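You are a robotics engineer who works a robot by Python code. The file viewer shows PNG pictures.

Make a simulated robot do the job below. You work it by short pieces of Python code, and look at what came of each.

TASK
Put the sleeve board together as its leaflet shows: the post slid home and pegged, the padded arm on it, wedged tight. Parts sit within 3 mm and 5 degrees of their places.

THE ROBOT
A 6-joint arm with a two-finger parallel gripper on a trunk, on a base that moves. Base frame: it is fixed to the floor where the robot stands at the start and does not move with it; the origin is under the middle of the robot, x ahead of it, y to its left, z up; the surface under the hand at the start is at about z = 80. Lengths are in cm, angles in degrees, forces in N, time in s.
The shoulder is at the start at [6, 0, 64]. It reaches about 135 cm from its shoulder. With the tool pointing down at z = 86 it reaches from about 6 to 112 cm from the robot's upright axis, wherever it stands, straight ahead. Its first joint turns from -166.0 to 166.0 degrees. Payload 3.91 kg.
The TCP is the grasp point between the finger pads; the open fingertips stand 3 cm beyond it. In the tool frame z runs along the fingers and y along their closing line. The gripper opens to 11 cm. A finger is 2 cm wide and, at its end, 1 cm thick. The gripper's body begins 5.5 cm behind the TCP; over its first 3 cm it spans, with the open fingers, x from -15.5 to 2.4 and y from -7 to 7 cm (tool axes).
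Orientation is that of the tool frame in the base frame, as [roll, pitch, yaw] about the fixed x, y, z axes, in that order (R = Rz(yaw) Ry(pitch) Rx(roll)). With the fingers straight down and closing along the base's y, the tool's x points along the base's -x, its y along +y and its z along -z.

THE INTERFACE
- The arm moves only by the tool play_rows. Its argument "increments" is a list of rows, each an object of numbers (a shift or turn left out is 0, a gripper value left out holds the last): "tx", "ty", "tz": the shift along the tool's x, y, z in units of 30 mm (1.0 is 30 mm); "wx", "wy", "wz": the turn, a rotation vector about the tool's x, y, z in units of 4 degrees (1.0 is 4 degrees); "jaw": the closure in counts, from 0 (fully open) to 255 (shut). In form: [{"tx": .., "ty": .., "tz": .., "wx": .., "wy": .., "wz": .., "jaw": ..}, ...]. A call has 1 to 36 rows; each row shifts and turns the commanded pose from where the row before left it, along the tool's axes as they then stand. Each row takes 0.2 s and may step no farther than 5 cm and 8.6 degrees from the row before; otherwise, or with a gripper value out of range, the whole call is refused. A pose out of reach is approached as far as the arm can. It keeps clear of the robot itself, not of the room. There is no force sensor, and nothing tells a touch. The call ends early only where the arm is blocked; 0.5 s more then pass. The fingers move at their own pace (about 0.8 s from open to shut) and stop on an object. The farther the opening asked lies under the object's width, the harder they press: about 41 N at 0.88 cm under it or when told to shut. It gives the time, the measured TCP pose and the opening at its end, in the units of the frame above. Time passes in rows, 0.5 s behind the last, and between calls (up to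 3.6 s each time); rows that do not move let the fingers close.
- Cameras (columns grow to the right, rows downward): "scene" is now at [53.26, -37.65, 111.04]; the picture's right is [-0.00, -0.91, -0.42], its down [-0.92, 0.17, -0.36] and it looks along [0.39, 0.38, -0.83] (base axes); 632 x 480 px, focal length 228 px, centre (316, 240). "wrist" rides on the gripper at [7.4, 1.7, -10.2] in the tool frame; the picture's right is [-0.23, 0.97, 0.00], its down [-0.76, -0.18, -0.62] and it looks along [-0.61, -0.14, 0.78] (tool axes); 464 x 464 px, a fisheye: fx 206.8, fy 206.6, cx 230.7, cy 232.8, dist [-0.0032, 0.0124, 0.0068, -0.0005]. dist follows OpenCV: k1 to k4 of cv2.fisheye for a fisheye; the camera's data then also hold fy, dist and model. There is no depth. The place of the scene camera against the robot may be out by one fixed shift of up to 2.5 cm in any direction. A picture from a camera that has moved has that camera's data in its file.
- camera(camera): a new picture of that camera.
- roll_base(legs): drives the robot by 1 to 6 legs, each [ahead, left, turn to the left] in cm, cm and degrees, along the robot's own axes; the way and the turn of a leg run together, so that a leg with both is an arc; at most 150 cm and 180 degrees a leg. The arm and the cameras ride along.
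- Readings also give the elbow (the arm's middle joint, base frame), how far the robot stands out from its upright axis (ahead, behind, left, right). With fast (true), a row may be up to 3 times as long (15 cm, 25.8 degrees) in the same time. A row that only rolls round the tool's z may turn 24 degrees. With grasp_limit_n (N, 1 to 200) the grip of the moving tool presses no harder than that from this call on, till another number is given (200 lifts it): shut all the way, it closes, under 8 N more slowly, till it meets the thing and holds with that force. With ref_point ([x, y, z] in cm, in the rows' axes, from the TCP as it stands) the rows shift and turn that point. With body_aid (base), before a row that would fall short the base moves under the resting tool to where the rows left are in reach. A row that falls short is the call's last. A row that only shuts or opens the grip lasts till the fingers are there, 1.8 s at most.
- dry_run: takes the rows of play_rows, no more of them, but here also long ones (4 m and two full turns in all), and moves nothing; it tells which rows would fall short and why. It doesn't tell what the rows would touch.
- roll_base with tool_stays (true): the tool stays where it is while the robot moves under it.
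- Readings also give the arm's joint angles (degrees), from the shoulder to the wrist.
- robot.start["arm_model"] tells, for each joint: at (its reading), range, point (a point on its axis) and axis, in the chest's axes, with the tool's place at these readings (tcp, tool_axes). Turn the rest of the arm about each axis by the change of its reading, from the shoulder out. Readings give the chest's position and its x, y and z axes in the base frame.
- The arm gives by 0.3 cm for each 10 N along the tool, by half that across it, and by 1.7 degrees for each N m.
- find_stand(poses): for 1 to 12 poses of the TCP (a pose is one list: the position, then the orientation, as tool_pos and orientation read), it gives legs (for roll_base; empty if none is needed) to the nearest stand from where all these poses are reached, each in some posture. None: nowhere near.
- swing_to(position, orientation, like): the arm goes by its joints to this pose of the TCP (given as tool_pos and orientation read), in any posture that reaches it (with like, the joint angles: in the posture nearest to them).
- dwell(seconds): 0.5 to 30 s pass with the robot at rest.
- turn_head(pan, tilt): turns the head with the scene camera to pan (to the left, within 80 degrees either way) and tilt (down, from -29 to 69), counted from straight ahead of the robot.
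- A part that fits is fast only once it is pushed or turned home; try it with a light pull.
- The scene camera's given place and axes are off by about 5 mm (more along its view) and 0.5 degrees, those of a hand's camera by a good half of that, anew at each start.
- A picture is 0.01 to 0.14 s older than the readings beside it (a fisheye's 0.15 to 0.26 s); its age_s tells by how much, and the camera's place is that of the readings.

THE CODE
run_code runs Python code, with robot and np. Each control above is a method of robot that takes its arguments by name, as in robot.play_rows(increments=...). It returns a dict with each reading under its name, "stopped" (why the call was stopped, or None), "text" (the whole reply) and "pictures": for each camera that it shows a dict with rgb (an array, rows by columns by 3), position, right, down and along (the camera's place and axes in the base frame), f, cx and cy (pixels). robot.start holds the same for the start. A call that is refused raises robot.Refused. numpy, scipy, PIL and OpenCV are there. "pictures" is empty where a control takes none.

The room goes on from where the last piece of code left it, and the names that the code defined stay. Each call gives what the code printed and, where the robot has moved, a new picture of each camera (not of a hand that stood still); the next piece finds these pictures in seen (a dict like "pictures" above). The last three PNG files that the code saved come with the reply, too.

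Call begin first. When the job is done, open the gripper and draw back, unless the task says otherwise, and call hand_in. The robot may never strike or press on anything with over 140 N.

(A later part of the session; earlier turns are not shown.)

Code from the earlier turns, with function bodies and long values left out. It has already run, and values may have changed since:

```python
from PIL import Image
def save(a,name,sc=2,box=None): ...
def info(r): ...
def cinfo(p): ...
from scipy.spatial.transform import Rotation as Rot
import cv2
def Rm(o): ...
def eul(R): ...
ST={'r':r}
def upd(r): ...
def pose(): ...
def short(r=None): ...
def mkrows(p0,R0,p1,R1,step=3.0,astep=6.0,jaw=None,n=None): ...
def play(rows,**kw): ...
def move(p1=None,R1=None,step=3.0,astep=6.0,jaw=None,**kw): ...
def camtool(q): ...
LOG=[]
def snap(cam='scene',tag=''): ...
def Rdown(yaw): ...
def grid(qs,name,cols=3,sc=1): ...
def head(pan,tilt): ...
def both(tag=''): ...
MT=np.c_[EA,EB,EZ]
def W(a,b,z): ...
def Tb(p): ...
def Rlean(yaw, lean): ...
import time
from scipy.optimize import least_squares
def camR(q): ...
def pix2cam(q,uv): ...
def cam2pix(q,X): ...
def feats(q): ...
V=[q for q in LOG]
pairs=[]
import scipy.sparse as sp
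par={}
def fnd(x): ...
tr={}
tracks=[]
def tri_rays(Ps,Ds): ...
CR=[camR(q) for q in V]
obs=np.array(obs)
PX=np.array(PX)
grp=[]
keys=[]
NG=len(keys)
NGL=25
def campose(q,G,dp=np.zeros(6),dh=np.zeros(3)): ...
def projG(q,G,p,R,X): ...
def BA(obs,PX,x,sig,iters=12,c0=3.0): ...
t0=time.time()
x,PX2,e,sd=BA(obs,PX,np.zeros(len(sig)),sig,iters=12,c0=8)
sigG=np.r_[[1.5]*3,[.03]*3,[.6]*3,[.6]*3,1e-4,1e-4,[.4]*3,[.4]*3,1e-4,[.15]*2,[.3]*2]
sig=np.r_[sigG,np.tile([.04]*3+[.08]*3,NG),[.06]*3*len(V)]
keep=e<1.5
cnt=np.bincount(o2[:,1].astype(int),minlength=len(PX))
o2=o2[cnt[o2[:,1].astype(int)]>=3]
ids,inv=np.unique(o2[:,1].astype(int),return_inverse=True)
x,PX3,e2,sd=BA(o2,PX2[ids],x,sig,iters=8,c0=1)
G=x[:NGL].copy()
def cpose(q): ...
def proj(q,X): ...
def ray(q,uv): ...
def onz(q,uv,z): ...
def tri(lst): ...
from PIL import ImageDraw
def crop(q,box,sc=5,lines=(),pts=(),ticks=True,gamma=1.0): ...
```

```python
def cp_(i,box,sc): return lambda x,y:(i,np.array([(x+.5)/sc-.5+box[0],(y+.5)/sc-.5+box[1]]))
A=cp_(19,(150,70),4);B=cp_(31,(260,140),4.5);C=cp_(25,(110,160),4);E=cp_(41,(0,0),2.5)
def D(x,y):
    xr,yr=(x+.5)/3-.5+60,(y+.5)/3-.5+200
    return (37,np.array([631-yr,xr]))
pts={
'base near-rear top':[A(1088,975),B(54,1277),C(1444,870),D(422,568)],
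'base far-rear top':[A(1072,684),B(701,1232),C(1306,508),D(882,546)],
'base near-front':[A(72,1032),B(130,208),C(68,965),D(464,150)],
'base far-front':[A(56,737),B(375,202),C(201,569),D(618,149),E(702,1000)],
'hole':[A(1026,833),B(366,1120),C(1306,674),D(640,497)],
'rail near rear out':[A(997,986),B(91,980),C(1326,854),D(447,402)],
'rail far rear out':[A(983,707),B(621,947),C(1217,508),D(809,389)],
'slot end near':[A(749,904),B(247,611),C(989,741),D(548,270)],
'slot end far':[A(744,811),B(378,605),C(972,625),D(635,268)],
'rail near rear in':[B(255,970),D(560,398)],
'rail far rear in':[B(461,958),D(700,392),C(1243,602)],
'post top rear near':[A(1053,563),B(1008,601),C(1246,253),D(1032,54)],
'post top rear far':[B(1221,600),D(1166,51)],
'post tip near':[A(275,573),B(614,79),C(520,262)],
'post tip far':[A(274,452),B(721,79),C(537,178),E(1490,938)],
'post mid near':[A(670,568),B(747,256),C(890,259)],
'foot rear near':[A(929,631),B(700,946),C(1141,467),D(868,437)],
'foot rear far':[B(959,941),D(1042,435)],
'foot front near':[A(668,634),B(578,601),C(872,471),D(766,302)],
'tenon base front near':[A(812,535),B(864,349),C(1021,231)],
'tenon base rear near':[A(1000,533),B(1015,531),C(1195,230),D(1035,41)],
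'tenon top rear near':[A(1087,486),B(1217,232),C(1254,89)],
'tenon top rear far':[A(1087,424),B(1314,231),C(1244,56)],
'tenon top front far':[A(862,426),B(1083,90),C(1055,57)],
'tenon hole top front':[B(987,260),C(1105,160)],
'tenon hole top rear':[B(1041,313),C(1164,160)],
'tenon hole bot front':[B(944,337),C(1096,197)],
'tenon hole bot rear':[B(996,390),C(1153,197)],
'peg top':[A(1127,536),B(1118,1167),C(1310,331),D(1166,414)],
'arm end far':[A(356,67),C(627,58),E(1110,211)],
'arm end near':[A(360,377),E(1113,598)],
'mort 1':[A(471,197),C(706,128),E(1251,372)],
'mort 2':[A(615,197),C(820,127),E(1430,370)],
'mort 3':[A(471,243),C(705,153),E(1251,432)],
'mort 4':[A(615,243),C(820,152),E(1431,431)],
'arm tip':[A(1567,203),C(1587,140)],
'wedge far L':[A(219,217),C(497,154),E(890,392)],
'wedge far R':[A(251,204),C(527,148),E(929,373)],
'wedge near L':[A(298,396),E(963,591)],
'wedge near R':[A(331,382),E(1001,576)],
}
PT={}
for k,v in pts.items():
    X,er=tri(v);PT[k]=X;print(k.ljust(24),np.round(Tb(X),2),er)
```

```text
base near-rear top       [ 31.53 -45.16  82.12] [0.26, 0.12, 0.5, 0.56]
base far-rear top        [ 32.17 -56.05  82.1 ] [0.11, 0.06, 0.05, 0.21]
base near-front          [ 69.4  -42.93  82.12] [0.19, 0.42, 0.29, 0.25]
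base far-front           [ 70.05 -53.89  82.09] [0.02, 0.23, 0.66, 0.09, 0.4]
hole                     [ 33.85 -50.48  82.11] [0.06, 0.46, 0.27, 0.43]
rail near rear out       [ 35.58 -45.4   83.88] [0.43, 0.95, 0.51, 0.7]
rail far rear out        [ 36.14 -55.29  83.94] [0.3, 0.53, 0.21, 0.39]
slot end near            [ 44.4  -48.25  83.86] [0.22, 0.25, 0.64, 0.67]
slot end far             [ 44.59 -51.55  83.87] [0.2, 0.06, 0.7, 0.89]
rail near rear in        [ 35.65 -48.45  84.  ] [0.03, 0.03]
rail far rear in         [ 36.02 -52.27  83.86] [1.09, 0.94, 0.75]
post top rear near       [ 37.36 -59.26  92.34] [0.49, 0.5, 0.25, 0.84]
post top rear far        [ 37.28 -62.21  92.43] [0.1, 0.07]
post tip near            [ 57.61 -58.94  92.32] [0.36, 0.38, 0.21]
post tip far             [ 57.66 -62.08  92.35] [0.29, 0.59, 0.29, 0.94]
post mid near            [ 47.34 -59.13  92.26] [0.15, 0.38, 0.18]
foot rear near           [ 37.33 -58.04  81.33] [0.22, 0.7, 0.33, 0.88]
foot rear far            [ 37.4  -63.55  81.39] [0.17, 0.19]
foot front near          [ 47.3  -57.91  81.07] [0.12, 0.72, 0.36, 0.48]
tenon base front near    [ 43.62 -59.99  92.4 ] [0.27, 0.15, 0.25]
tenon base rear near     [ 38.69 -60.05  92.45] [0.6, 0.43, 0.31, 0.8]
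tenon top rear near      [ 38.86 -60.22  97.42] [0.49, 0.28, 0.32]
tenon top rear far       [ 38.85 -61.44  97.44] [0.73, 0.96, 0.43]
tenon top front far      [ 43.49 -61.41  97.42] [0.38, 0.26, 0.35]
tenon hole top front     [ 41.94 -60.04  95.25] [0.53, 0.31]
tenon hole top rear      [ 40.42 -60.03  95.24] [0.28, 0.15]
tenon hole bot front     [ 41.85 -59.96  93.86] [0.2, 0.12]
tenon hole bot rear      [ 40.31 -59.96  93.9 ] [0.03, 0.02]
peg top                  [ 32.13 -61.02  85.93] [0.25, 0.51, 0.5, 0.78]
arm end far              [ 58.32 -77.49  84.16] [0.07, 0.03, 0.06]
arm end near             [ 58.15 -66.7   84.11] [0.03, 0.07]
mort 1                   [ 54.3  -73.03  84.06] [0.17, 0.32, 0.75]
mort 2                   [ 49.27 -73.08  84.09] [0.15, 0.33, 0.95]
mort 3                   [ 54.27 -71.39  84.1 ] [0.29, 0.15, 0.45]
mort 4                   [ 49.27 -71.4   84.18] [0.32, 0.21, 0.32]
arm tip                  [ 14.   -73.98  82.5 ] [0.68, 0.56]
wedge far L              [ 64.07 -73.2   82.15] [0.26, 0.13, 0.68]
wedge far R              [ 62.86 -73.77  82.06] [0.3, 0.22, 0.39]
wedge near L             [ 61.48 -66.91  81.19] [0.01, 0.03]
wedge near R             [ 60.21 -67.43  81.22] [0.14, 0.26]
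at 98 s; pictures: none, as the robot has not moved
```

```python
from scipy.spatial import ConvexHull
from scipy.ndimage import map_coordinates, gaussian_filter
def boxv(x0,x1,y0,y1,z0,z1): return np.array([[x,y,z] for x in(x0,x1) for y in(y0,y1) for z in(z0,z1)],float)
def loop(P): return [(P[k],P[(k+1)%len(P)]) for k in range(len(P))]
def rect(x0,x1,y0,y1,z): return [(x0,y0,z),(x1,y0,z),(x1,y1,z),(x0,y1,z)]
def boxe(x0,x1,y0,y1,z0,z1,bot=True):
    a,b=rect(x0,x1,y0,y1,z0),rect(x0,x1,y0,y1,z1)
    return loop(b)+list(zip(a,b))+(loop(a) if bot else [])
def circ(x,y,z,r,n=12): return [(x+r*np.cos(t),y+r*np.sin(t),z) for t in np.arange(n)*2*np.pi/n]
def m_base(d):
    E=boxe(0,d['L'],-d['w'],d['w'],-d['t'],0,bot=False)+loop(circ(d['hx'],0,0,d['hr']*1.023))
    H=[boxv(0,d['L'],-d['w'],d['w'],-d['t'],0),boxv(d['r1'],d['r2'],-d['ro'],d['ro'],0,d['rh'])]
    for s in(1,-1):
        top=[(d['r0'],s*d['ro'],d['rh']),(d['r0'],s*d['rc'],d['rh']),(d['r0']+d['cl'],s*d['ri'],d['rh']),(d['r1'],s*d['ri'],d['rh'])]
        E+=[(top[k],top[k+1]) for k in range(3)]+[(top[0],(d['r2'],s*d['ro'],d['rh']))]
        E+=[((d['r0'],s*d['ro'],d['gh']),(d['r0'],s*d['rc'],d['gh'])),((d['r0'],s*d['gw'],0),(d['r0'],s*d['gw'],d['gh'])),((d['r0'],s*d['rc'],d['gh']),(d['r0'],s*d['rc'],d['rh'])),((d['r0'],s*d['ro'],0),(d['r0'],s*d['ro'],d['rh'])),((d['r0'],s*d['gw'],0),(d['r0'],s*d['ro'],0))]
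        P=np.array(top+[(d['r1'],s*d['ro'],d['rh'])]);P2=P.copy();P2[:,2]=d['gh'];H+=[np.r_[P,P2],boxv(d['r0'],d['r1'],s*d['gw'],s*d['ro'],0,d['gh'])]
    E+=[((d['r1'],-d['ri'],d['rh']),(d['r1'],d['ri'],d['rh'])),((d['r2'],-d['ro'],d['rh']),(d['r2'],d['ro'],d['rh']))]
    return E,H
def m_post(d): # origin: rear bottom centre
    L,w,h=d['L'],d['w'],d['h']
    E=loop(rect(0,L,-d['fw'],d['fw'],d['ft']))+[((0,-d['fw'],0),(0,d['fw'],0))]+[((x_,s*d['fw'],0),(x_,s*d['fw'],d['ft'])) for s in(1,-1) for x_ in(0,L)]
    E+=loop(rect(0,d['bl'],-w,w,h))
    t0,t1,tw,th,hx,hw=d['t0'],d['t1'],d['tw'],d['th'],d['hx'],d['hw']
    for s in(1,-1):
        E+=[((0,s*w,d['ft']),(0,s*w,h)),((L,s*w,d['ft']),(L,s*w,d['b0'])),((L,s*w,d['b0']),(d['bl'],s*w,d['b1'])),((d['bl'],s*w,d['b1']),(d['bl'],s*w,h))]
        E+=[((t0,s*tw,h),(t0,s*tw,d['tc'])),((t1,s*tw,h),(t1,s*tw,d['tc'])),((t0,s*tw,d['tc']),(t1,s*tw,d['tc'])),((t0,s*tw,h),(t1,s*tw,h))]
        ht=d['hl'] if s>0 else d['hr']
        E+=loop([(hx-hw,s*tw,d['hb']),(hx+hw,s*tw,d['hb']),(hx+hw,s*tw,ht),(hx-hw,s*tw,ht)])
    c=d['c'];top=rect(t0+c,t1-c,-tw+c,tw-c,th);E+=loop(top)
    H=[boxv(0,L,-d['fw'],d['fw'],0,d['ft']),boxv(0,L,-w,w,0,h),np.array([(x_,s*w,z) for s in(1,-1) for x_,z in[(L,h),(L,d['b0']),(d['bl'],h),(d['bl'],d['b1'])]]),np.r_[boxv(t0,t1,-tw,tw,h,d['tc']),top]]
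    return E,H
def m_arm(d): # origin: mortise centre on the top face
    x0=-d['x0'];wf=lambda x_:d['w0']+(d['w1']-d['w0'])*(x_-x0)/(d['x1']-x0)
    E=loop(rect(-d['ml'],d['ml'],-d['mw'],d['mw'],0))+[((x0,-d['w0'],0),(x0,d['w0'],0)),((x0,-d['w0'],-d['t']),(x0,d['w0'],-d['t']))]
    for s in(1,-1):
        E+=[((x0,s*d['w0'],0),(d['px'],s*wf(d['px']),0)),((x0,s*d['w0'],-d['t']),(d['x1'],s*d['w1'],-d['t'])),((x0,s*d['w0'],0),(x0,s*d['w0'],-d['t']))]
        E+=[((d['px'],s*(wf(d['px'])-d['pi']),d['ph']),(d['x1'],s*(d['w1']-d['pi']),d['ph']))]
    r_=d['w1']-d['pi'];arc=[(d['x1']+r_*np.cos(t),r_*np.sin(t),d['ph']) for t in np.linspace(-np.pi/2,np.pi/2,9)]
    E+=list(zip(arc[:-1],arc[1:]))+[((d['px'],-wf(d['px'])+.3,d['ph']),(d['px'],wf(d['px'])-.3,d['ph']))]
    P=np.array([(x0,d['w0'],0),(x0,-d['w0'],0)]+[(a,b,0) for a,b,_ in arc])
    P2=np.array([(d['px'],wf(d['px'])-d['pi'],0),(d['px'],-wf(d['px'])+d['pi'],0)]+[(a,b,0) for a,b,_ in arc])
    return E,[np.r_[P,P-[0,0,d['t']]],np.r_[P2,P2+[0,0,d['ph']]]]
def m_wedge(d): # origin: bottom centre, x towards the thin end
    l,w=d['L']/2,d['w']
    bot=rect(-l,l,-w,w,0);top=[(-l,-w,d['h0']),(l,-w,d['h1']),(l,w,d['h1']),(-l,w,d['h0'])]
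    return loop(top)+loop(bot)+list(zip(bot,top)),[np.array(bot+top)]
def m_peg(d):
    top=circ(0,0,d['L'],d['r']*1.02)
    return loop(top),[np.array(top+circ(0,0,0,d['r']))]
def Rpart(d): return Rot.from_euler('xyz',[d.get('roll',0),d.get('pitch',0),d['yaw']],degrees=True).as_matrix()
def place(d,P,q=None): # part coords -> world; a part 'intool' has its pose in the tool frame
    P=np.asarray(P,float)@Rpart(d).T+[d['a'],d['b'],d['z']]
    if d.get('intool'): return (P*[-1,1,-1])@q['tR'].T+q['tp']
    return P@MT.T
M={'base':dict(fn=m_base,a=31.85,b=-50.6,z=82.1,yaw=3.3,L=38,w=5.5,t=1.6,hx=2,hr=.65,r0=4,r1=12.65,r2=14.3,ro=4.95,ri=1.65,rc=1.95,cl=.6,rh=1.8,gh=.95,gw=3.0),
'post':dict(fn=m_post,a=37.35,b=-60.78,z=80.5,yaw=.7,L=10,w=1.5,h=11.85,fw=2.75,ft=.8,bl=20.3,b0=5.5,b1=10.5,t0=1.3,t1=6.3,tw=.76,th=16.9,tc=16.5,c=.15,hx=3.8,hw=.77,hb=13.4,hl=14.75,hr=14.95),
'arm':dict(fn=m_arm,a=51.78,b=-72.22,z=84.12,yaw=180.6,ml=2.51,mw=.83,x0=6.45,w0=5.4,w1=3.1,x1=28,t=1.8,px=4.15,ph=.7,pi=.1),
'wedge':dict(fn=m_wedge,a=62.15,b=-70.3,z=80.45,yaw=112.5,L=6.9,w=.67,h0=1.65,h1=.8),
'peg':dict(fn=m_peg,a=32.13,b=-61.02,z=80.45,yaw=0,L=5.45,r=.58)}
def hulls(names,q):
    out=[]
    for n in names:
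        d=M[n]
        for Hh in d['fn'](d)[1]: out.append(ConvexHull(place(d,Hh,q)).equations)
    return out
def visible(p,X,HS,eps=0.04):
    vis=np.ones(len(X),bool);D_=X-p
    for eq in HS:
        num=-(eq[:,:3]@p+eq[:,3]+eps);den=D_@eq[:,:3].T
        with np.errstate(divide='ignore',invalid='ignore'): t=num/den
        lo=np.max(np.where(den<0,t,0),1);hi=np.min(np.where(den>0,t,1),1)
        vis&=~(np.maximum(lo,0)<np.minimum(hi,1))
    return vis
WMASK=np.zeros((464,464),np.uint8);yy,xx=np.mgrid[:464,:464];WMASK[np.hypot(xx-231,yy-233)>232]=1
cv2.fillPoly(WMASK,[np.array([(0,464),(60,350),(92,275),(240,257),(385,230),(464,350),(464,464)])],1)
def fingerhulls(q):
    w=q['w']/2
    return [ConvexHull(boxv(-1.15,1.15,s*(w-.02),s*(w+1.7),-6,3.1)@q['tR'].T+q['tp']).equations for s in(1,-1)]
def edgeobs(name,q,occ,rng=2.0,thr=3.0,sel=None,sp_=2.5):
    d=M[name];E=place(d,np.array(d['fn'](d)[0]).reshape(-1,3),q).reshape(-1,2,3)
    p,R=cpose(q)
    if 'sm' not in q: q['sm']=gaussian_filter(np.asarray(q['rgb'],float),(.5,.5,0))
    im=q['sm'];ei=[];tt=[]
    for k,(a,b) in enumerate(E):
        if sel is not None and k not in sel: continue
        dist=np.linalg.norm((a+b)/2-p);n=int(np.clip(np.linalg.norm(b-a)/dist*q['f']/sp_,1,14))
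        t=(np.arange(n)+1)/(n+1);ei+=[k]*n;tt+=list(t)
    ei=np.array(ei);tt=np.array(tt);X=E[ei,0]*(1-tt[:,None])+E[ei,1]*tt[:,None]
    ok=((X-p)@R[:,2]>1)&visible(p,X,hulls(occ,q)+fingerhulls(q))
    ei,tt,X=ei[ok],tt[ok],X[ok]
    if not len(X): return None
    u=proj(q,X);tg=proj(q,X+(E[ei,1]-E[ei,0])*1e-3)-u;tg/=np.linalg.norm(tg,axis=1)[:,None]+1e-12;nr=np.c_[-tg[:,1],tg[:,0]]
    ok=(u[:,0]>4)&(u[:,1]>4)&(u[:,0]<im.shape[1]-5)&(u[:,1]<im.shape[0]-5)
    if q['cam']=='wrist': ok&=WMASK[np.clip(u[:,1],0,463).astype(int),np.clip(u[:,0],0,463).astype(int)]==0
    ei,tt,u,nr,tg=ei[ok],tt[ok],u[ok],nr[ok],tg[ok]
    if not len(u): return None
    s=np.arange(-rng-.75,rng+.76,.25)
    prof=0
    for o in(-.7,0,.7):
        S=u[:,None]+s[None,:,None]*nr[:,None]+o*tg[:,None]
        prof=prof+np.stack([map_coordinates(im[...,c],[S[...,1],S[...,0]],order=1) for c in range(3)],-1)/3
    g=np.linalg.norm(prof[:,4:]-prof[:,:-4],axis=2)/3**.5;sg=s[2:-2]
    k=np.argmax(g*np.exp(-(sg/(1.5*rng))**2/2),1);I=np.arange(len(k))
    for _ in range(4):
        kk=np.clip(k,1,len(sg)-2);k=np.where(g[I,kk+1]>g[I,kk],kk+1,np.where(g[I,kk-1]>g[I,kk],kk-1,kk))
    ok=(k>0)&(k<len(sg)-1)&(g[I,k]>thr);kk=np.clip(k,1,len(sg)-2)
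    wt=np.clip(g-0.6*g[I,kk][:,None],0,None)*(np.abs(sg[None]-sg[kk][:,None])<=1.01)
    off=(wt*sg).sum(1)/(wt.sum(1)+1e-9)
    return dict(ei=ei[ok],tt=tt[ok],u=(u+off[:,None]*nr)[ok],nr=nr[ok],w=np.clip(g[I,kk][ok]/15,0,1))
def fit(name,qs,free,occ=None,rngs=(2.5,1.5,1.25),verbose=True,sel=None,prior=None,thr=3.0):
    d=M[name];occ=occ or [name];x0=np.array([d.get(k,0.) for k in free],float)
    pri=np.array([(prior or {}).get(k,3.0 if k in('yaw','pitch','roll') else 0.5) for k in free])
    for rng in rngs:
        O=[(q,edgeobs(name,q,occ,rng,sel=sel,thr=thr)) for q in qs];O=[(q,o) for q,o in O if o is not None and len(o['ei'])]
        def f(x_):
            dd=dict(d);dd.update(zip(free,x_));E0=np.array(dd['fn'](dd)[0]).reshape(-1,3);out=[]
            for q,o in O:
                E=place(dd,E0,q).reshape(-1,2,3);X=E[o['ei'],0]*(1-o['tt'][:,None])+E[o['ei'],1]*o['tt'][:,None]
                out.append(((proj(q,X)-o['u'])*o['nr']).sum(1)*o['w'])
            return np.r_[np.concatenate(out),(x_-x0)/pri*0.3]
        s_=least_squares(f,[d.get(k,0.) for k in free],loss='cauchy',f_scale=0.25*rng,max_nfev=25)
        d.update(zip(free,map(float,s_.x)))
    sd=0.4*np.sqrt(np.diag(np.linalg.pinv(s_.jac.T@s_.jac)))
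    if verbose: print(name,'n',len(s_.fun),'med',round(np.median(np.abs(s_.fun)),3),' '.join(f'{k}={d[k]:.2f}({e_:.2f})' for k,e_ in zip(free,sd)))
def overlay(q,names,box=None,sc=4,pad=12,occ=None,gamma=1.0,maxw=1500):
    p,R=cpose(q);HS=hulls(occ or names,q);U=[]
    for n in names:
        d=M[n];E=place(d,np.array(d['fn'](d)[0]).reshape(-1,3),q).reshape(-1,2,3)
        X=np.concatenate([np.linspace(a,b,max(3,int(np.linalg.norm(b-a)/np.linalg.norm((a+b)/2-p)*q['f']/1.8))) for a,b in E]);X=X[((X-p)@R[:,2]>.5)&visible(p,X,HS)]
        U.append(proj(q,X))
    U=np.concatenate(U);h,w=q['rgb'].shape[:2];U=U[(U[:,0]>0)&(U[:,0]<w)&(U[:,1]>0)&(U[:,1]<h)]
    if box is None: box=(max(0,U[:,0].min()-pad),max(0,U[:,1].min()-pad),min(w,U[:,0].max()+pad),min(h,U[:,1].max()+pad))
    box=[int(b) for b in box];sc=min(sc,maxw/(box[2]-box[0]),maxw/(box[3]-box[1]))
    a=crop(q,box,sc,gamma=gamma).copy()
    for u in U: cv2.circle(a,(int(round(((u[0]-box[0]+.5)*sc-.5)*8)),int(round(((u[1]-box[1]+.5)*sc-.5)*8))),7,(0,255,255),-1,cv2.LINE_AA,3)
    return a
ALL=list(M)
VS=[LOG[i] for i in (1,6,8,9,13,15,17,19,21,23,25,27,29,31,35,37,41)]
t0=time.time()
for n in ALL:
    fr=[k for k in M[n] if k!='fn']
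    if n=='peg': fr=['a','b','L','r']
    if n=='arm': fr+=['pitch','roll']
    fit(n,VS,fr,ALL)
print(time.time()-t0)
save(overlay(LOG[31],['base','post','peg'],occ=ALL),'a.png',1)
save(overlay(LOG[37],['base','post','peg'],occ=ALL),'b.png',1)
save(overlay(LOG[19],ALL),'c.png',1)
```

```text
base n 2864 med 0.149 a=31.84(0.00) b=-50.59(0.00) z=82.10(0.01) yaw=3.31(0.01) L=37.96(0.01) w=5.48(0.00) t=1.60(0.67) hx=2.00(0.01) hr=0.63(0.01) r0=4.01(0.01) r1=12.72(0.01) r2=14.48(0.01) ro=4.98(0.00) ri=1.66(0.00) rc=1.97(0.01) cl=0.61(0.06) rh=1.79(0.01) gh=0.92(0.02) gw=3.15(0.02)
post n 3637 med 0.158 a=37.40(0.01) b=-60.88(0.00) z=80.52(0.04) yaw=1.07(0.02) L=9.99(0.01) w=1.57(0.00) h=11.83(0.04) fw=2.76(0.01) ft=0.65(0.04) bl=20.24(0.01) b0=5.92(0.04) b1=10.92(0.04) t0=1.30(0.01) t1=6.27(0.01) tw=0.79(0.00) th=16.93(0.04) tc=16.50(0.04) c=0.17(0.00) hx=3.78(0.01) hw=0.74(0.01) hb=13.38(0.04) hl=14.71(0.04) hr=14.95(0.67)
arm n 1602 med 0.169 a=51.79(0.01) b=-72.24(0.01) z=84.09(0.01) yaw=180.91(0.04) ml=2.51(0.01) mw=0.81(0.00) x0=6.46(0.01) w0=5.47(0.01) w1=3.28(0.02) x1=28.13(0.06) t=1.68(0.03) px=4.14(0.01) ph=0.71(0.01) pi=0.05(0.01) pitch=0.20(0.09) roll=0.26(0.12)
wedge n 525 med 0.155 a=62.21(0.01) b=-70.35(0.01) z=80.59(0.02) yaw=111.96(0.15) L=6.93(0.02) w=0.67(0.01) h0=1.50(0.03) h1=0.70(0.03)
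peg n 168 med 0.281 a=32.10(0.01) b=-61.06(0.01) L=5.53(0.02) r=0.57(0.01)
11.972210884094238
at 98 s; pictures: a.png, b.png, c.png
```

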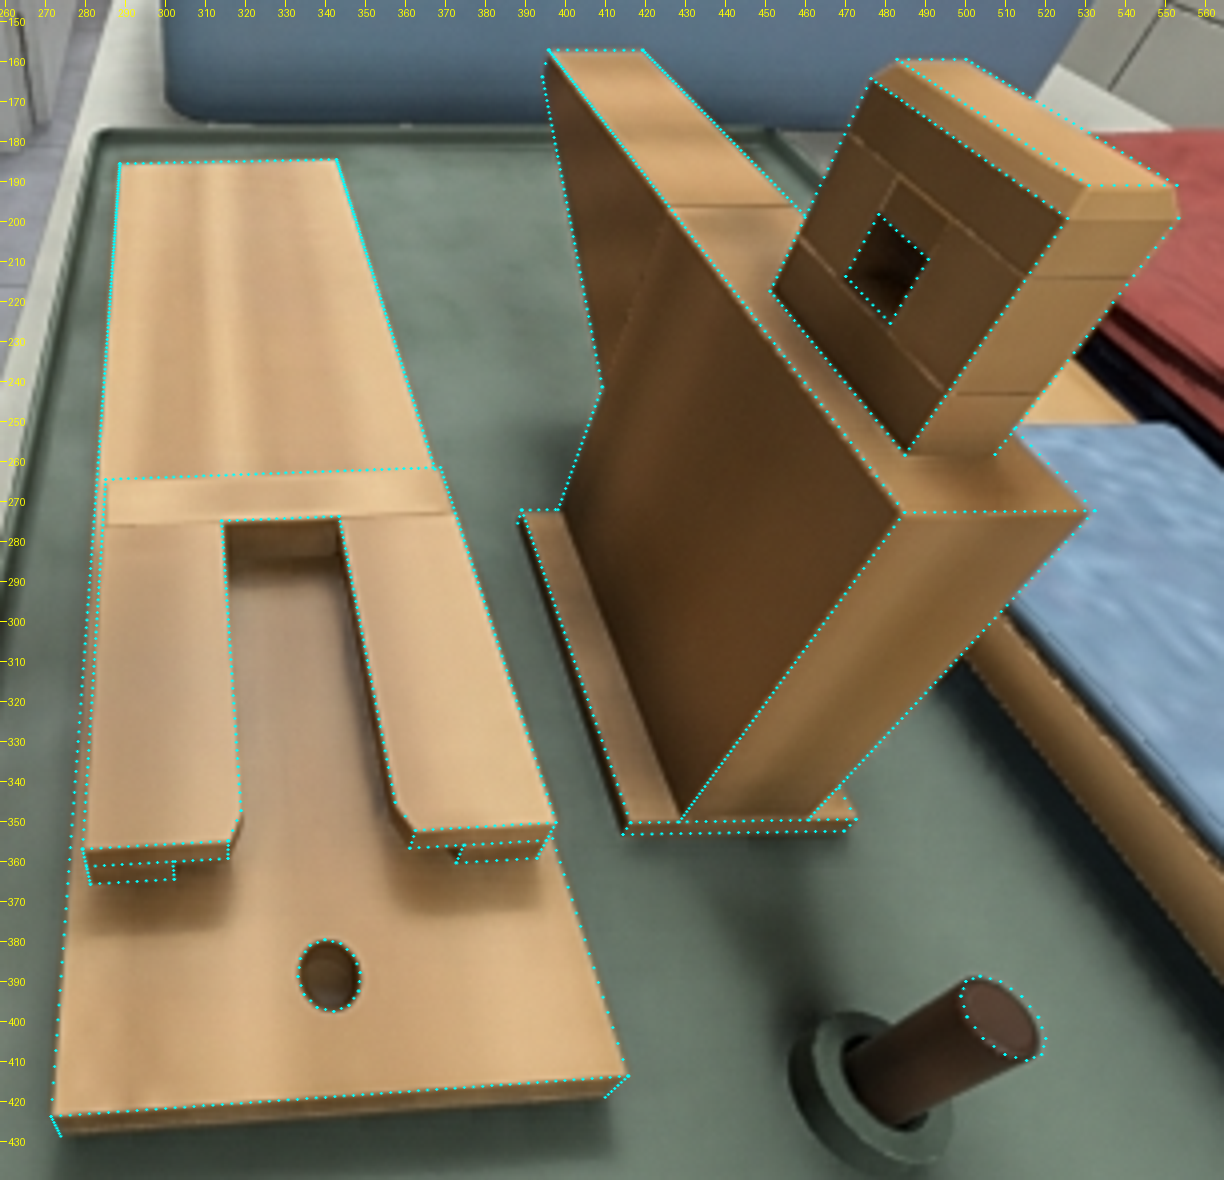

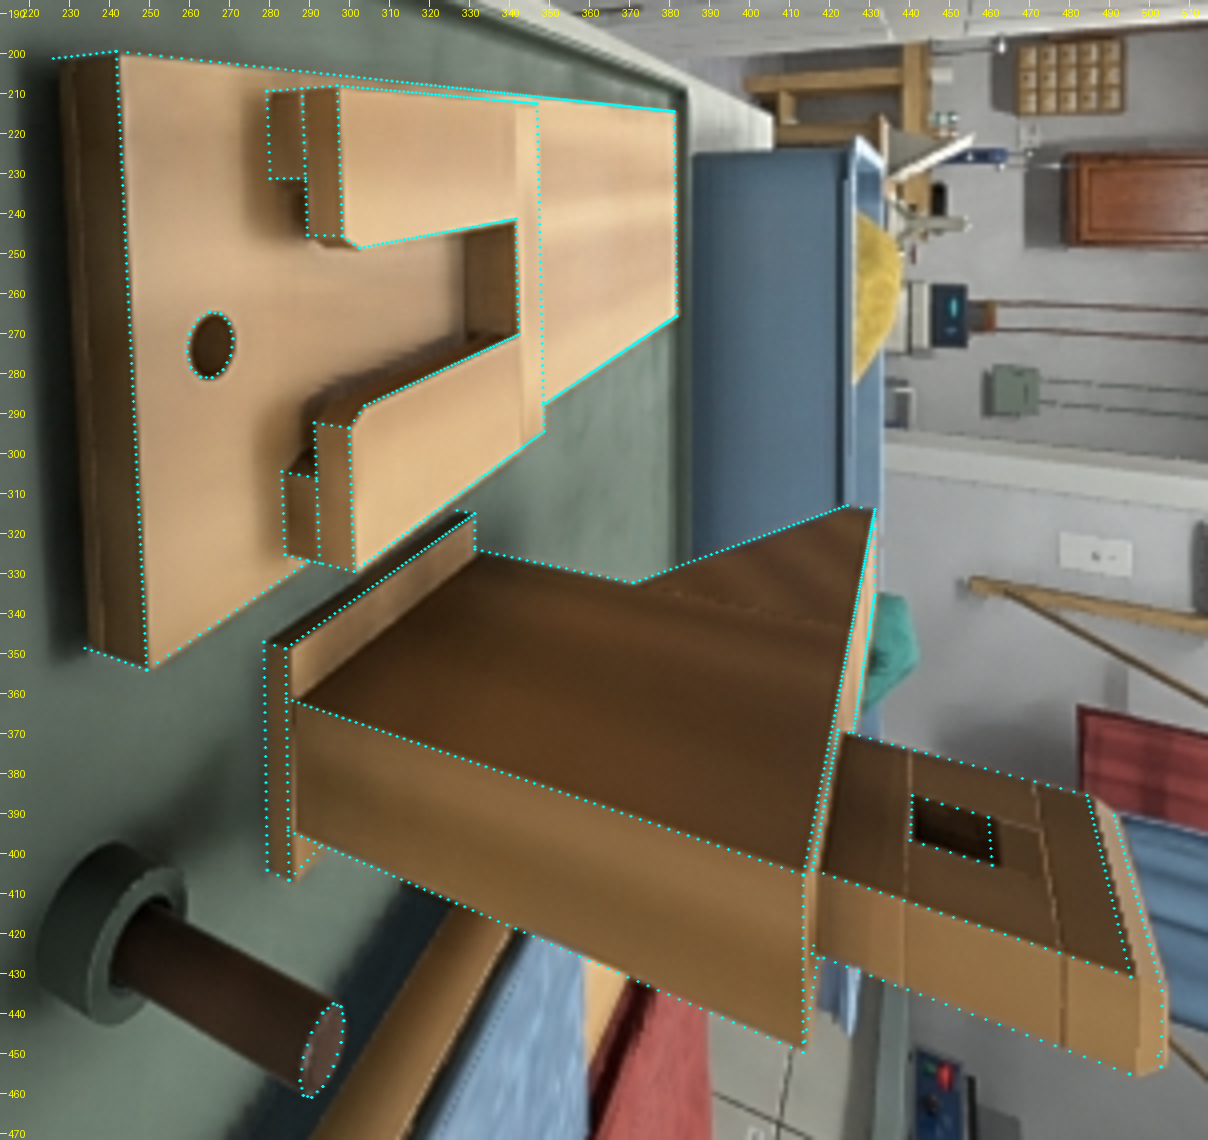

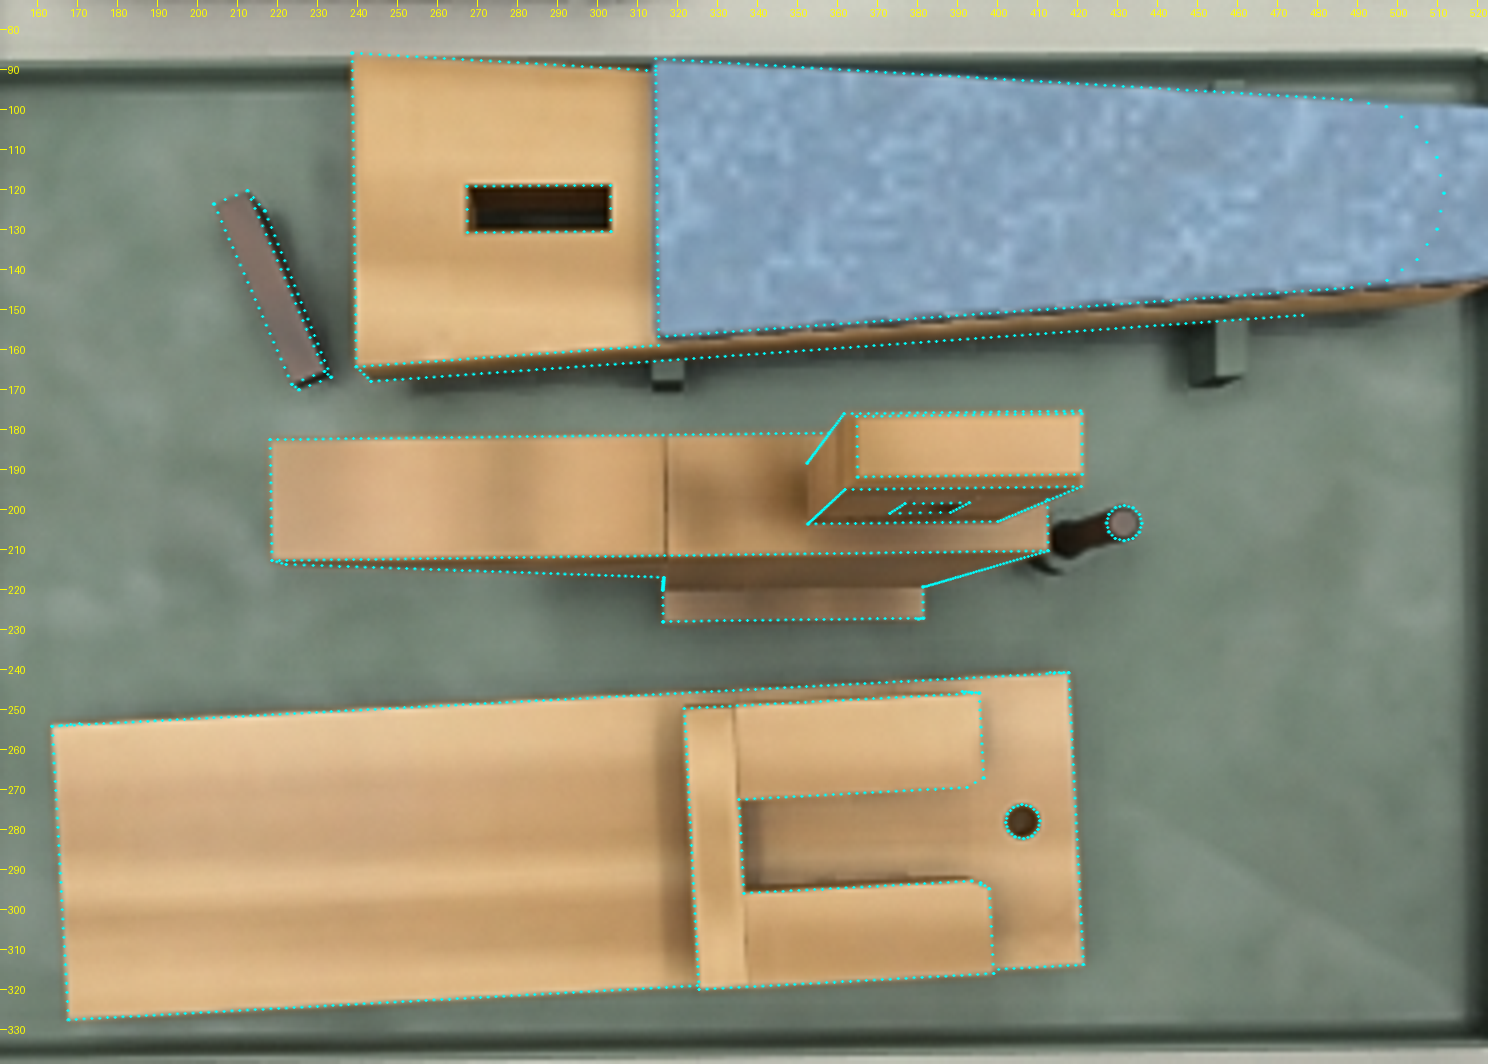

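```python
def jaw(j,n=1,**kw):
    return upd(robot.play_rows(increments=[{'jaw':j}]*n,**kw))
r=move(W(66,-56,112),Rdown(-45));short()
n0=len(LOG)
for j,hd in [(128,(0,20)),(128,(25,22)),(220,(0,20)),(220,(-25,22))]:
    jaw(j,3);head(*hd);both('fing');short()
M['fing']=dict(fn=lambda d:(boxe(-1,1,d['w']/2,d['w']/2+1,-3,0+3)+boxe(-1,1,-d['w']/2-1,-d['w']/2,-3,3),[]),w=1,a=0,b=0,z=0,yaw=0)
ims=[]
for q in LOG[n0:]:
    w=q['w']
    L=[np.array(e_)@q['tR'].T+q['tp'] for e_ in M['fing']['fn'](dict(w=w))[0]]
    if q['cam']=='scene': ims.append(crop(q,(0,180,632,480),1.4,lines=L))
grid(ims,'a.png',2)
ims=[]
for q in LOG[n0+1::4]:
    L=[np.array(e_)@q['tR'].T+q['tp'] for e_ in M['fing']['fn'](dict(w=q['w']))[0]]
    ims.append(crop(q,(140,140,330,290),4.5,lines=L))
grid(ims,'b.png',2)
```

```text
t 99.5 pos [86.16, 7.09, 111.89] ori [180.0, -0.2, 134.9] w 10.99 stop None J [-5.0, 23.0, 0.0, 54.7, 0.0, 102.1, 50.2]
t 102.5 pos [86.17, 7.21, 112.07] ori [-179.8, 0.2, 134.7] w 5.48 stop None J [-5.1, 23.0, 0.0, 54.6, -0.3, 102.1, 50.3]
t 104.9 pos [86.17, 7.21, 112.07] ori [-179.8, 0.2, 134.7] w 5.48 stop None J [-5.1, 23.0, 0.0, 54.6, -0.3, 102.1, 50.3]
t 107.9 pos [86.15, 7.25, 112.04] ori [-179.8, 0.2, 134.7] w 1.45 stop None J [-5.1, 23.0, 0.0, 54.6, -0.3, 102.2, 50.3]
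t 110.4 pos [86.15, 7.25, 112.03] ori [-179.8, 0.2, 134.7] w 1.45 stop None J [-5.1, 23.0, 0.0, 54.6, -0.3, 102.2, 50.3]
at 110 s; pictures: scene, wrist, a.png, b.png
```

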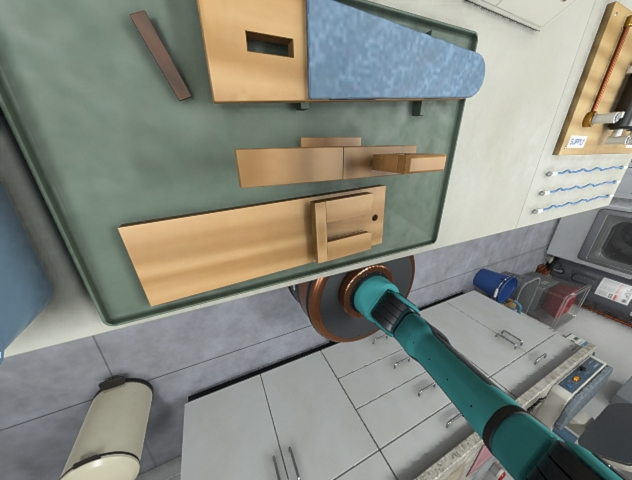

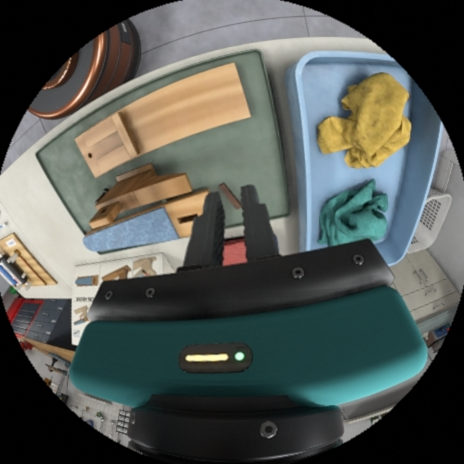

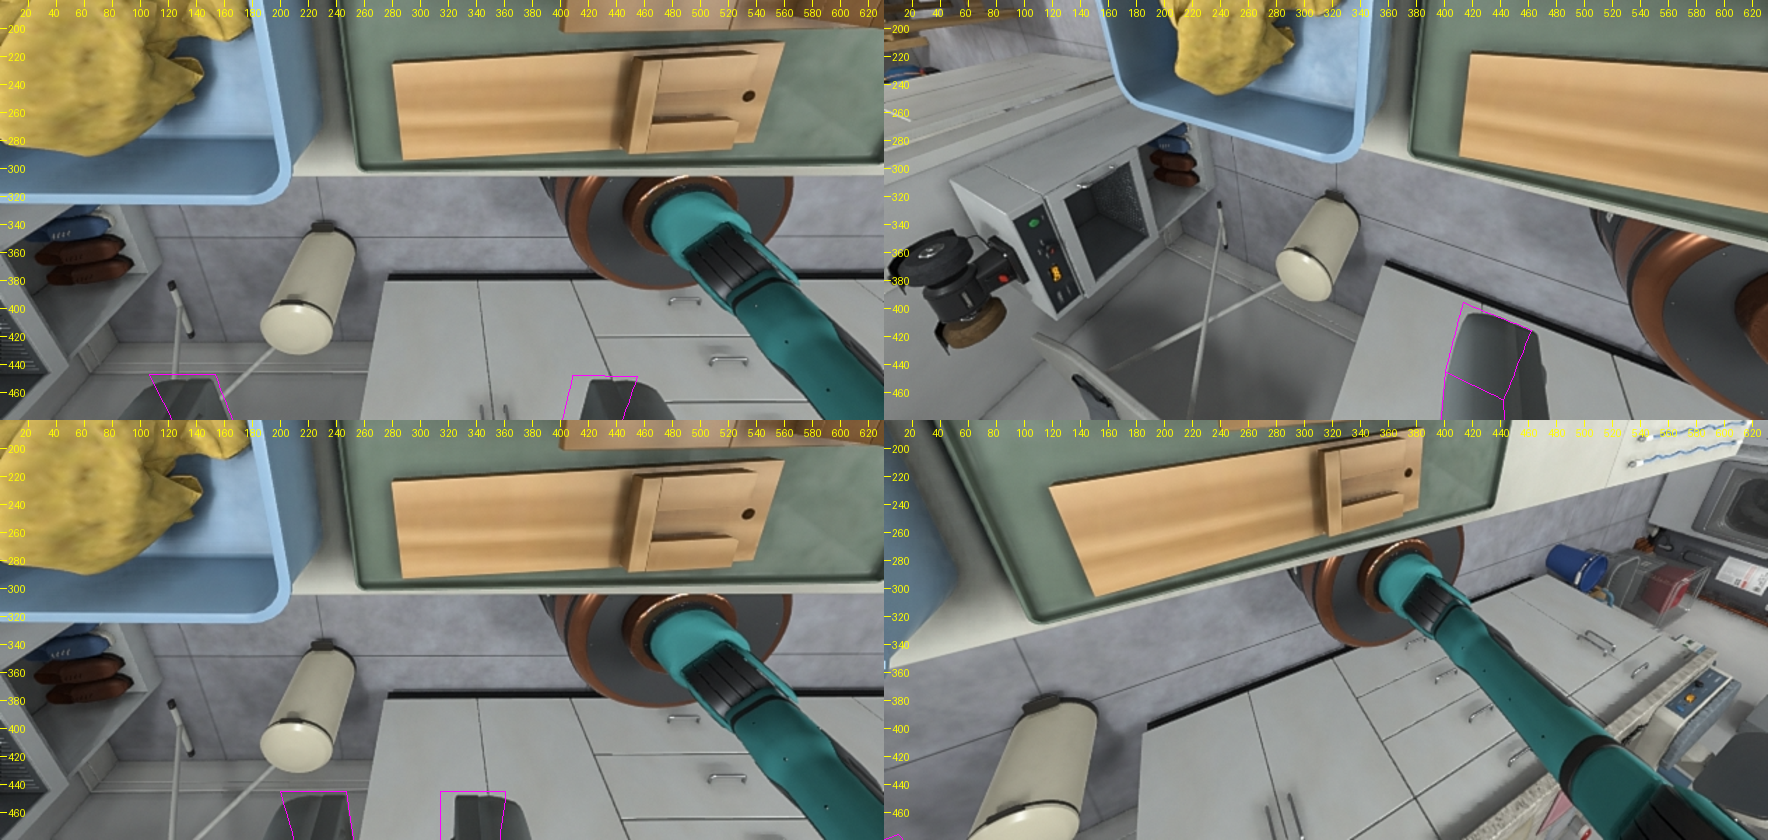

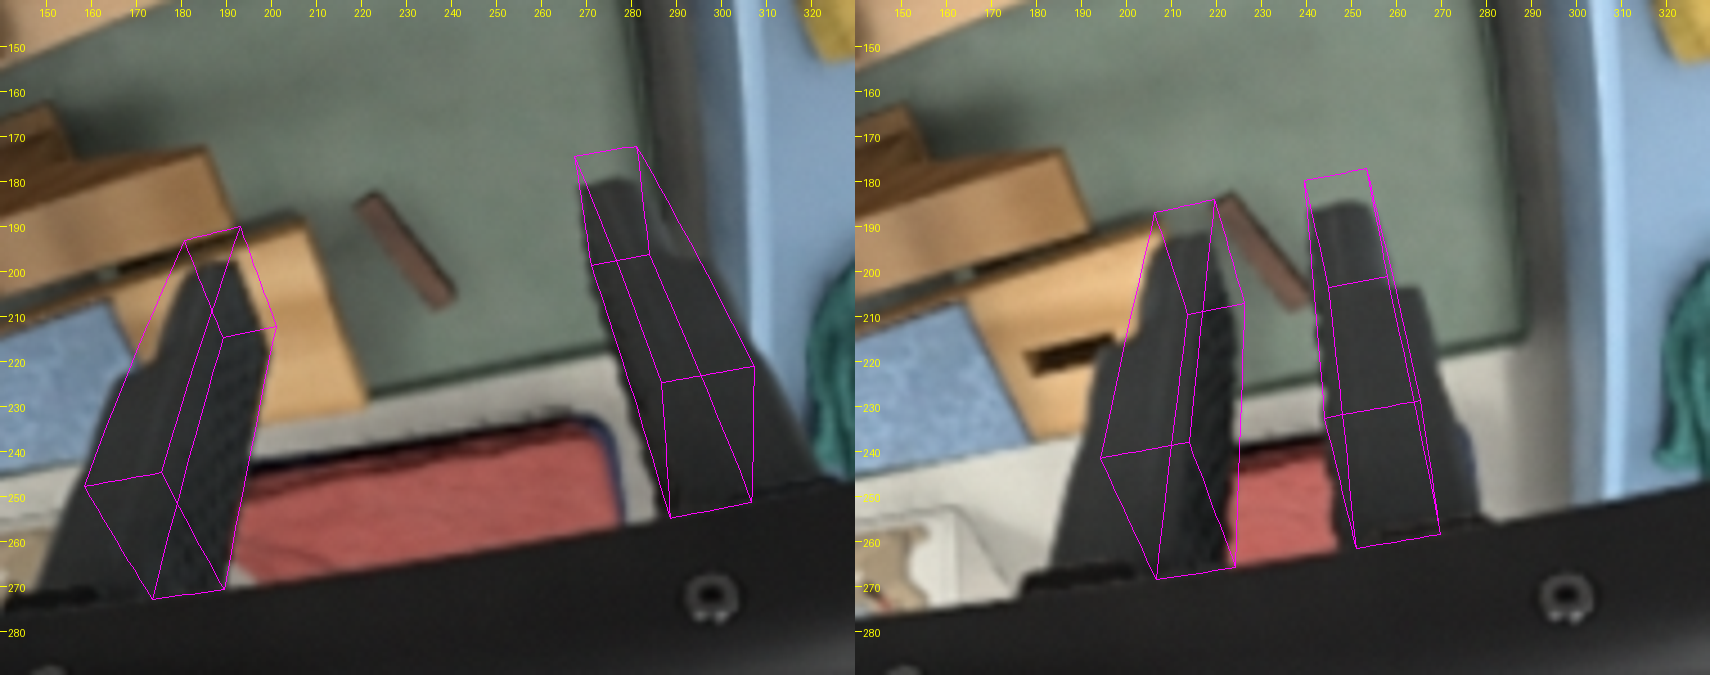

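```python
del M['fing']
M['arm']['x1']=32.3;M['arm']['w1']=3.0
fit('arm',VS,[k for k in M['arm'] if k!='fn'],ALL,rngs=(4,2.5,1.5,1.25))
M['post']['ft']=.78
VW=[LOG[i] for i in (14,16,18,20,22,24,26,28,30,32,34,36,38,42,44)]
import copy
for n in ['base','post','arm']:
    d0=dict(M[n]);fit(n,VS,['a','b','z','yaw'],ALL);d0=dict(M[n])
    fit(n,VW,['a','b','z','yaw'],ALL);M[n]=d0
print('per view, base+post shift')
for i in (13,14,15,16,17,18,19,20,21,22,23,24,25,26,27,28,29,30,31,32,37,38,41,42):
    out=[]
    for n in ['base','post']:
        d0=dict(M[n]);fit(n,[LOG[i]],['a','b','yaw'],ALL,verbose=False);out+=[M[n][k]-d0[k] for k in('a','b','yaw')];M[n]=d0
    print(i,LOG[i]['cam'],np.round(out,2))
```

```text
arm n 1659 med 0.176 a=51.79(0.01) b=-72.23(0.01) z=84.10(0.01) yaw=180.91(0.03) ml=2.52(0.01) mw=0.81(0.00) x0=6.46(0.01) w0=5.47(0.01) w1=2.95(0.02) x1=32.56(0.03) t=1.71(0.02) px=4.14(0.01) ph=0.70(0.01) pi=0.03(0.01) pitch=0.11(0.06) roll=0.37(0.11)
base n 2846 med 0.15 a=31.84(0.00) b=-50.59(0.00) z=82.10(0.00) yaw=3.31(0.01)
base n 2475 med 0.228 a=31.83(0.01) b=-50.64(0.01) z=82.10(0.01) yaw=3.36(0.02)
post n 3612 med 0.159 a=37.40(0.00) b=-60.88(0.00) z=80.52(0.00) yaw=1.06(0.01)
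post n 2134 med 0.221 a=37.36(0.01) b=-60.89(0.01) z=80.53(0.01) yaw=1.04(0.05)
arm n 1646 med 0.177 a=51.79(0.00) b=-72.23(0.00) z=84.09(0.01) yaw=180.91(0.01)
arm n 931 med 0.235 a=51.81(0.01) b=-72.27(0.01) z=84.07(0.01) yaw=180.88(0.03)
per view, base+post shift
13 scene [ 0.02  0.02 -0.02  0.01  0.    0.02]
14 wrist [-0.   -0.02 -0.05 -0.01 -0.03 -0.18]
15 scene [ 0.01  0.02 -0.01  0.01 -0.02  0.05]
16 wrist [-0.02 -0.   -0.03 -0.07 -0.03  0.24]
17 scene [-0.01  0.01 -0.01  0.   -0.02  0.08]
18 wrist [ 0.02 -0.03 -0.07 -0.03  0.   -0.14]
19 scene [ 0.01  0.01 -0.03 -0.01  0.01 -0.04]
20 wrist [-0.   -0.    0.04  0.    0.02  0.07]
21 scene [ 0.01  0.02 -0.03  0.    0.01  0.01]
22 wrist [ 0.02 -0.06  0.05  0.01 -0.05  0.03]
23 scene [ 0.    0.02 -0.06  0.01 -0.    0.05]
24 wrist [ 0.03  0.13 -0.09 -0.01  0.04 -0.03]
25 scene [ 0.03  0.03 -0.04  0.01  0.01  0.03]
26 wrist [-0.09 -0.07  0.14 -0.06 -0.18  0.65]
27 scene [-0.04 -0.01 -0.03 -0.01  0.   -0.06]
28 wrist [-0.07  0.02 -0.03 -0.08  0.05 -0.32]
29 scene [-0.02 -0.01  0.02 -0.01 -0.01 -0.04]
30 wrist [-0.05 -0.04 -0.16 -0.01 -0.04 -0.2 ]
31 scene [-0.02 -0.01  0.   -0.05  0.07 -0.23]
32 wrist [ 0.1  -0.08 -0.16  0.03 -0.1  -0.36]
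37 scene [ 0.06 -0.03 -0.01  0.05 -0.01 -0.22]
38 wrist [-0.16 -0.09  0.11 -0.22 -0.01  0.05]
41 scene [-0.01 -0.05  0.07 -0.1  -0.01  0.09]
42 wrist [ 0.06  0.04 -0.09 -0.09 -0.02  0.16]
at 110 s; pictures: none, as the robot has not moved
```

```python
jaw(0,2);head(0,0)
r=move(W(46,-60.7,112),Rdown(46));
def tshort(lbl=''):
    p,R=pose();r=ST['r']
    print(lbl,'t',r['clock'],'T',np.round(Tb(p),2),'rpy',np.round(eul(MT.T@R@np.diag([-1.,1,-1])),2),'w',r['width'],r['stopped'] or '','J7',r['joint angles'][6])
tshort()
for k in range(3):
    upd(robot.play_rows(increments=[{}]));tshort('zero')
upd(robot.dwell(seconds=1));tshort('dwell')
for d_ in [(-.1,0,0),(-.1,0,0),(.1,0,0),(.1,0,0),(0,.1,0),(0,-.1,0),(0,0,.1),(0,0,.1),(0,0,-.1),(0,0,-.1),(0,0,1),(0,0,1),(0,0,-2)]:
    upd(robot.play_rows(increments=[dict(tx=d_[0]/3,ty=d_[1]/3,tz=d_[2]/3)]));tshort(str(d_))
```

```text
t 117.2 T [ 45.95 -61.04 111.86] rpy [-0.1 -0.3  1.4] w 10.95  J7 -55.1
zero t 117.5 T [ 46.05 -60.96 111.85] rpy [-0.1 -0.3  1.4] w 10.95  J7 -55.0
zero t 117.8 T [ 46.05 -60.95 111.85] rpy [-0.1 -0.3  1.4] w 10.95  J7 -55.0
zero t 118.1 T [ 46.05 -60.96 111.85] rpy [-0.1 -0.3  1.4] w 10.95  J7 -55.0
dwell t 119.1 T [ 46.05 -60.96 111.85] rpy [-0.1 -0.3  1.4] w 10.95  J7 -55.0
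(-0.1, 0, 0) t 119.7 T [ 46.11 -61.03 111.94] rpy [-0.1 -0.3  1.4] w 10.95  J7 -55.0
(-0.1, 0, 0) t 120.3 T [ 46.39 -60.98 112.07] rpy [-0.1 -0.3  1.4] w 10.95  J7 -54.9
(0.1, 0, 0) t 120.7 T [ 46.39 -60.98 112.07] rpy [-0.1 -0.3  1.4] w 10.95  J7 -54.9
(0.1, 0, 0) t 121.3 T [ 46.12 -60.93 111.89] rpy [-0.1 -0.3  1.4] w 10.95  J7 -55.0
(0, 0.1, 0) t 121.9 T [ 46.15 -60.9  111.9 ] rpy [-0.1 -0.3  1.4] w 10.95  J7 -54.9
(0, -0.1, 0) t 122.2 T [ 46.02 -60.75 111.8 ] rpy [-0.1 -0.3  1.4] w 10.95  J7 -55.0
(0, 0, 0.1) t 122.7 T [ 46.11 -60.92 111.76] rpy [-0.1 -0.3  1.4] w 10.95  J7 -55.0
(0, 0, 0.1) t 123.1 T [ 46.09 -61.02 111.69] rpy [-0.1 -0.3  1.4] w 10.95  J7 -55.0
(0, 0, -0.1) t 123.6 T [ 46.1  -61.04 111.73] rpy [-0.1 -0.3  1.4] w 10.95  J7 -55.0
(0, 0, -0.1) t 124.2 T [ 46.   -61.04 111.86] rpy [-0.1 -0.3  1.4] w 10.95  J7 -55.0
(0, 0, 1) t 125.0 T [ 46.13 -60.97 110.73] rpy [-0.1 -0.3  1.4] w 10.95  J7 -55.0
(0, 0, 1) t 125.8 T [ 46.01 -60.99 109.87] rpy [-0.1 -0.3  1.4] w 10.95  J7 -55.0
(0, 0, -2) t 126.5 T [ 46.01 -61.07 111.87] rpy [-0.1 -0.3  1.4] w 10.95  J7 -55.0
at 127 s; pictures: scene, wrist
```

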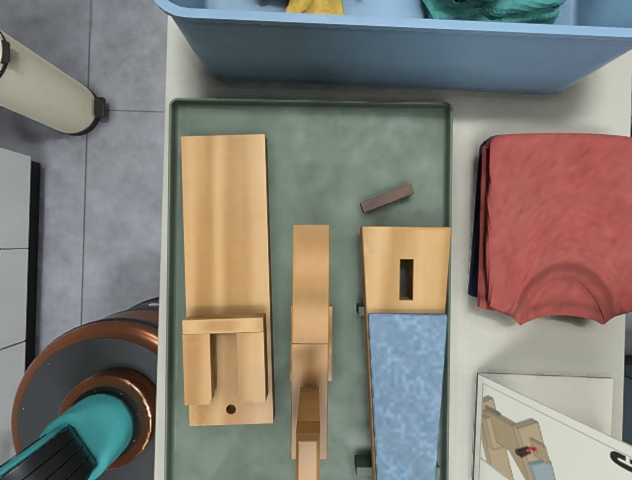

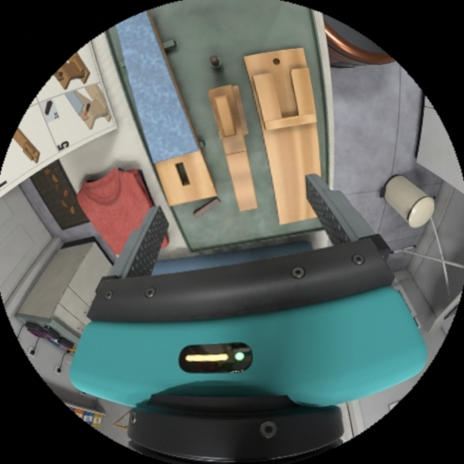

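```python
Wq=[q for q in LOG if q['cam']=='wrist']
off=np.array([q['tR'].T@(q['position']-q['tp']) for q in Wq])
RR=Rot.from_matrix([q['tR'].T@camR(q) for q in Wq]);RW=RR.mean().as_matrix()
print(off.mean(0),off.std(0),np.degrees((RR*RR.mean().inv()).as_rotvec()).std(0));print(RW.T)
OW=off.mean(0)
def tool_from_wrist(q):
    R=camR(q)@RW.T; return q['position']-R@OW,R
for d_ in [(0,0,0),(-.1,0,0),(-.1,0,0),(.1,0,0),(.1,0,0),(0,.1,0),(0,-.1,0),(0,0,.1),(0,0,-.1),(0,0,1),(0,0,-1)]:
    upd(robot.play_rows(increments=[dict(tx=d_[0]/3,ty=d_[1]/3,tz=d_[2]/3)]));tshort(str(d_))
    rr=robot.camera(camera='wrist');p,R=tool_from_wrist(rr['pictures']['wrist']);print('     cam:',np.round(Tb(p),2),np.round(eul(MT.T@R@np.diag([-1.,1,-1])),2))
```

```text
[  7.28    1.662 -10.268] [0.197 0.116 0.09 ] [0.059 0.102 0.101]
[[-0.227  0.974 -0.001]
 [-0.762 -0.178 -0.623]
 [-0.607 -0.141  0.782]]
(0, 0, 0) t 126.8 T [ 46.03 -61.06 111.89] rpy [-0.1 -0.3  1.4] w 10.95  J7 -55.0
     cam: [ 46.03 -61.06 111.86] [-0.07 -0.22  1.39]
(-0.1, 0, 0) t 127.4 T [ 46.17 -60.95 111.86] rpy [-0.1 -0.3  1.4] w 10.95  J7 -54.9
     cam: [ 46.17 -61.02 111.76] [-0.2  -0.23  1.3 ]
(-0.1, 0, 0) t 127.7 T [ 46.17 -60.95 111.87] rpy [-0.1 -0.3  1.4] w 10.95  J7 -54.9
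     cam: [ 46.17 -61.02 111.77] [-0.2  -0.24  1.29]
(0.1, 0, 0) t 128.0 T [ 46.17 -60.95 111.87] rpy [-0.1 -0.3  1.4] w 10.95  J7 -54.9
     cam: [ 46.17 -61.02 111.77] [-0.2  -0.24  1.29]
(0.1, 0, 0) t 128.6 T [ 46.11 -61.06 112.01] rpy [-0.1 -0.3  1.4] w 10.95  J7 -55.0
     cam: [ 45.95 -61.11 111.98] [-0.09 -0.28  1.37]
(0, 0.1, 0) t 128.9 T [ 46.12 -61.05 112.  ] rpy [-0.1 -0.3  1.4] w 10.95  J7 -55.0
     cam: [ 45.95 -61.1  111.97] [-0.08 -0.27  1.37]
(0, -0.1, 0) t 129.3 T [ 46.01 -60.86 111.91] rpy [-0.1 -0.3  1.4] w 10.95  J7 -55.0
     cam: [ 46.03 -61.   111.91] [-0.06 -0.25  1.34]
(0, 0, 0.1) t 129.7 T [ 45.96 -60.88 111.88] rpy [-0.1 -0.3  1.4] w 10.95  J7 -55.0
     cam: [ 45.98 -61.02 111.89] [-0.06 -0.27  1.33]
(0, 0, -0.1) t 130.2 T [ 46.   -60.89 111.86] rpy [-0.1 -0.3  1.4] w 10.95  J7 -55.0
     cam: [ 46.02 -61.03 111.87] [-0.06 -0.26  1.33]
(0, 0, 1) t 130.9 T [ 46.07 -60.89 111.13] rpy [-0.1 -0.2  1.4] w 10.95  J7 -55.0
     cam: [ 45.9  -61.07 111.09] [-0.16 -0.35  1.34]
(0, 0, -1) t 131.6 T [ 46.11 -60.9  111.8 ] rpy [-0.1 -0.3  1.4] w 10.95  J7 -55.0
     cam: [ 45.92 -60.94 111.83] [-0.06 -0.38  1.36]
at 132 s; pictures: scene, wrist
```

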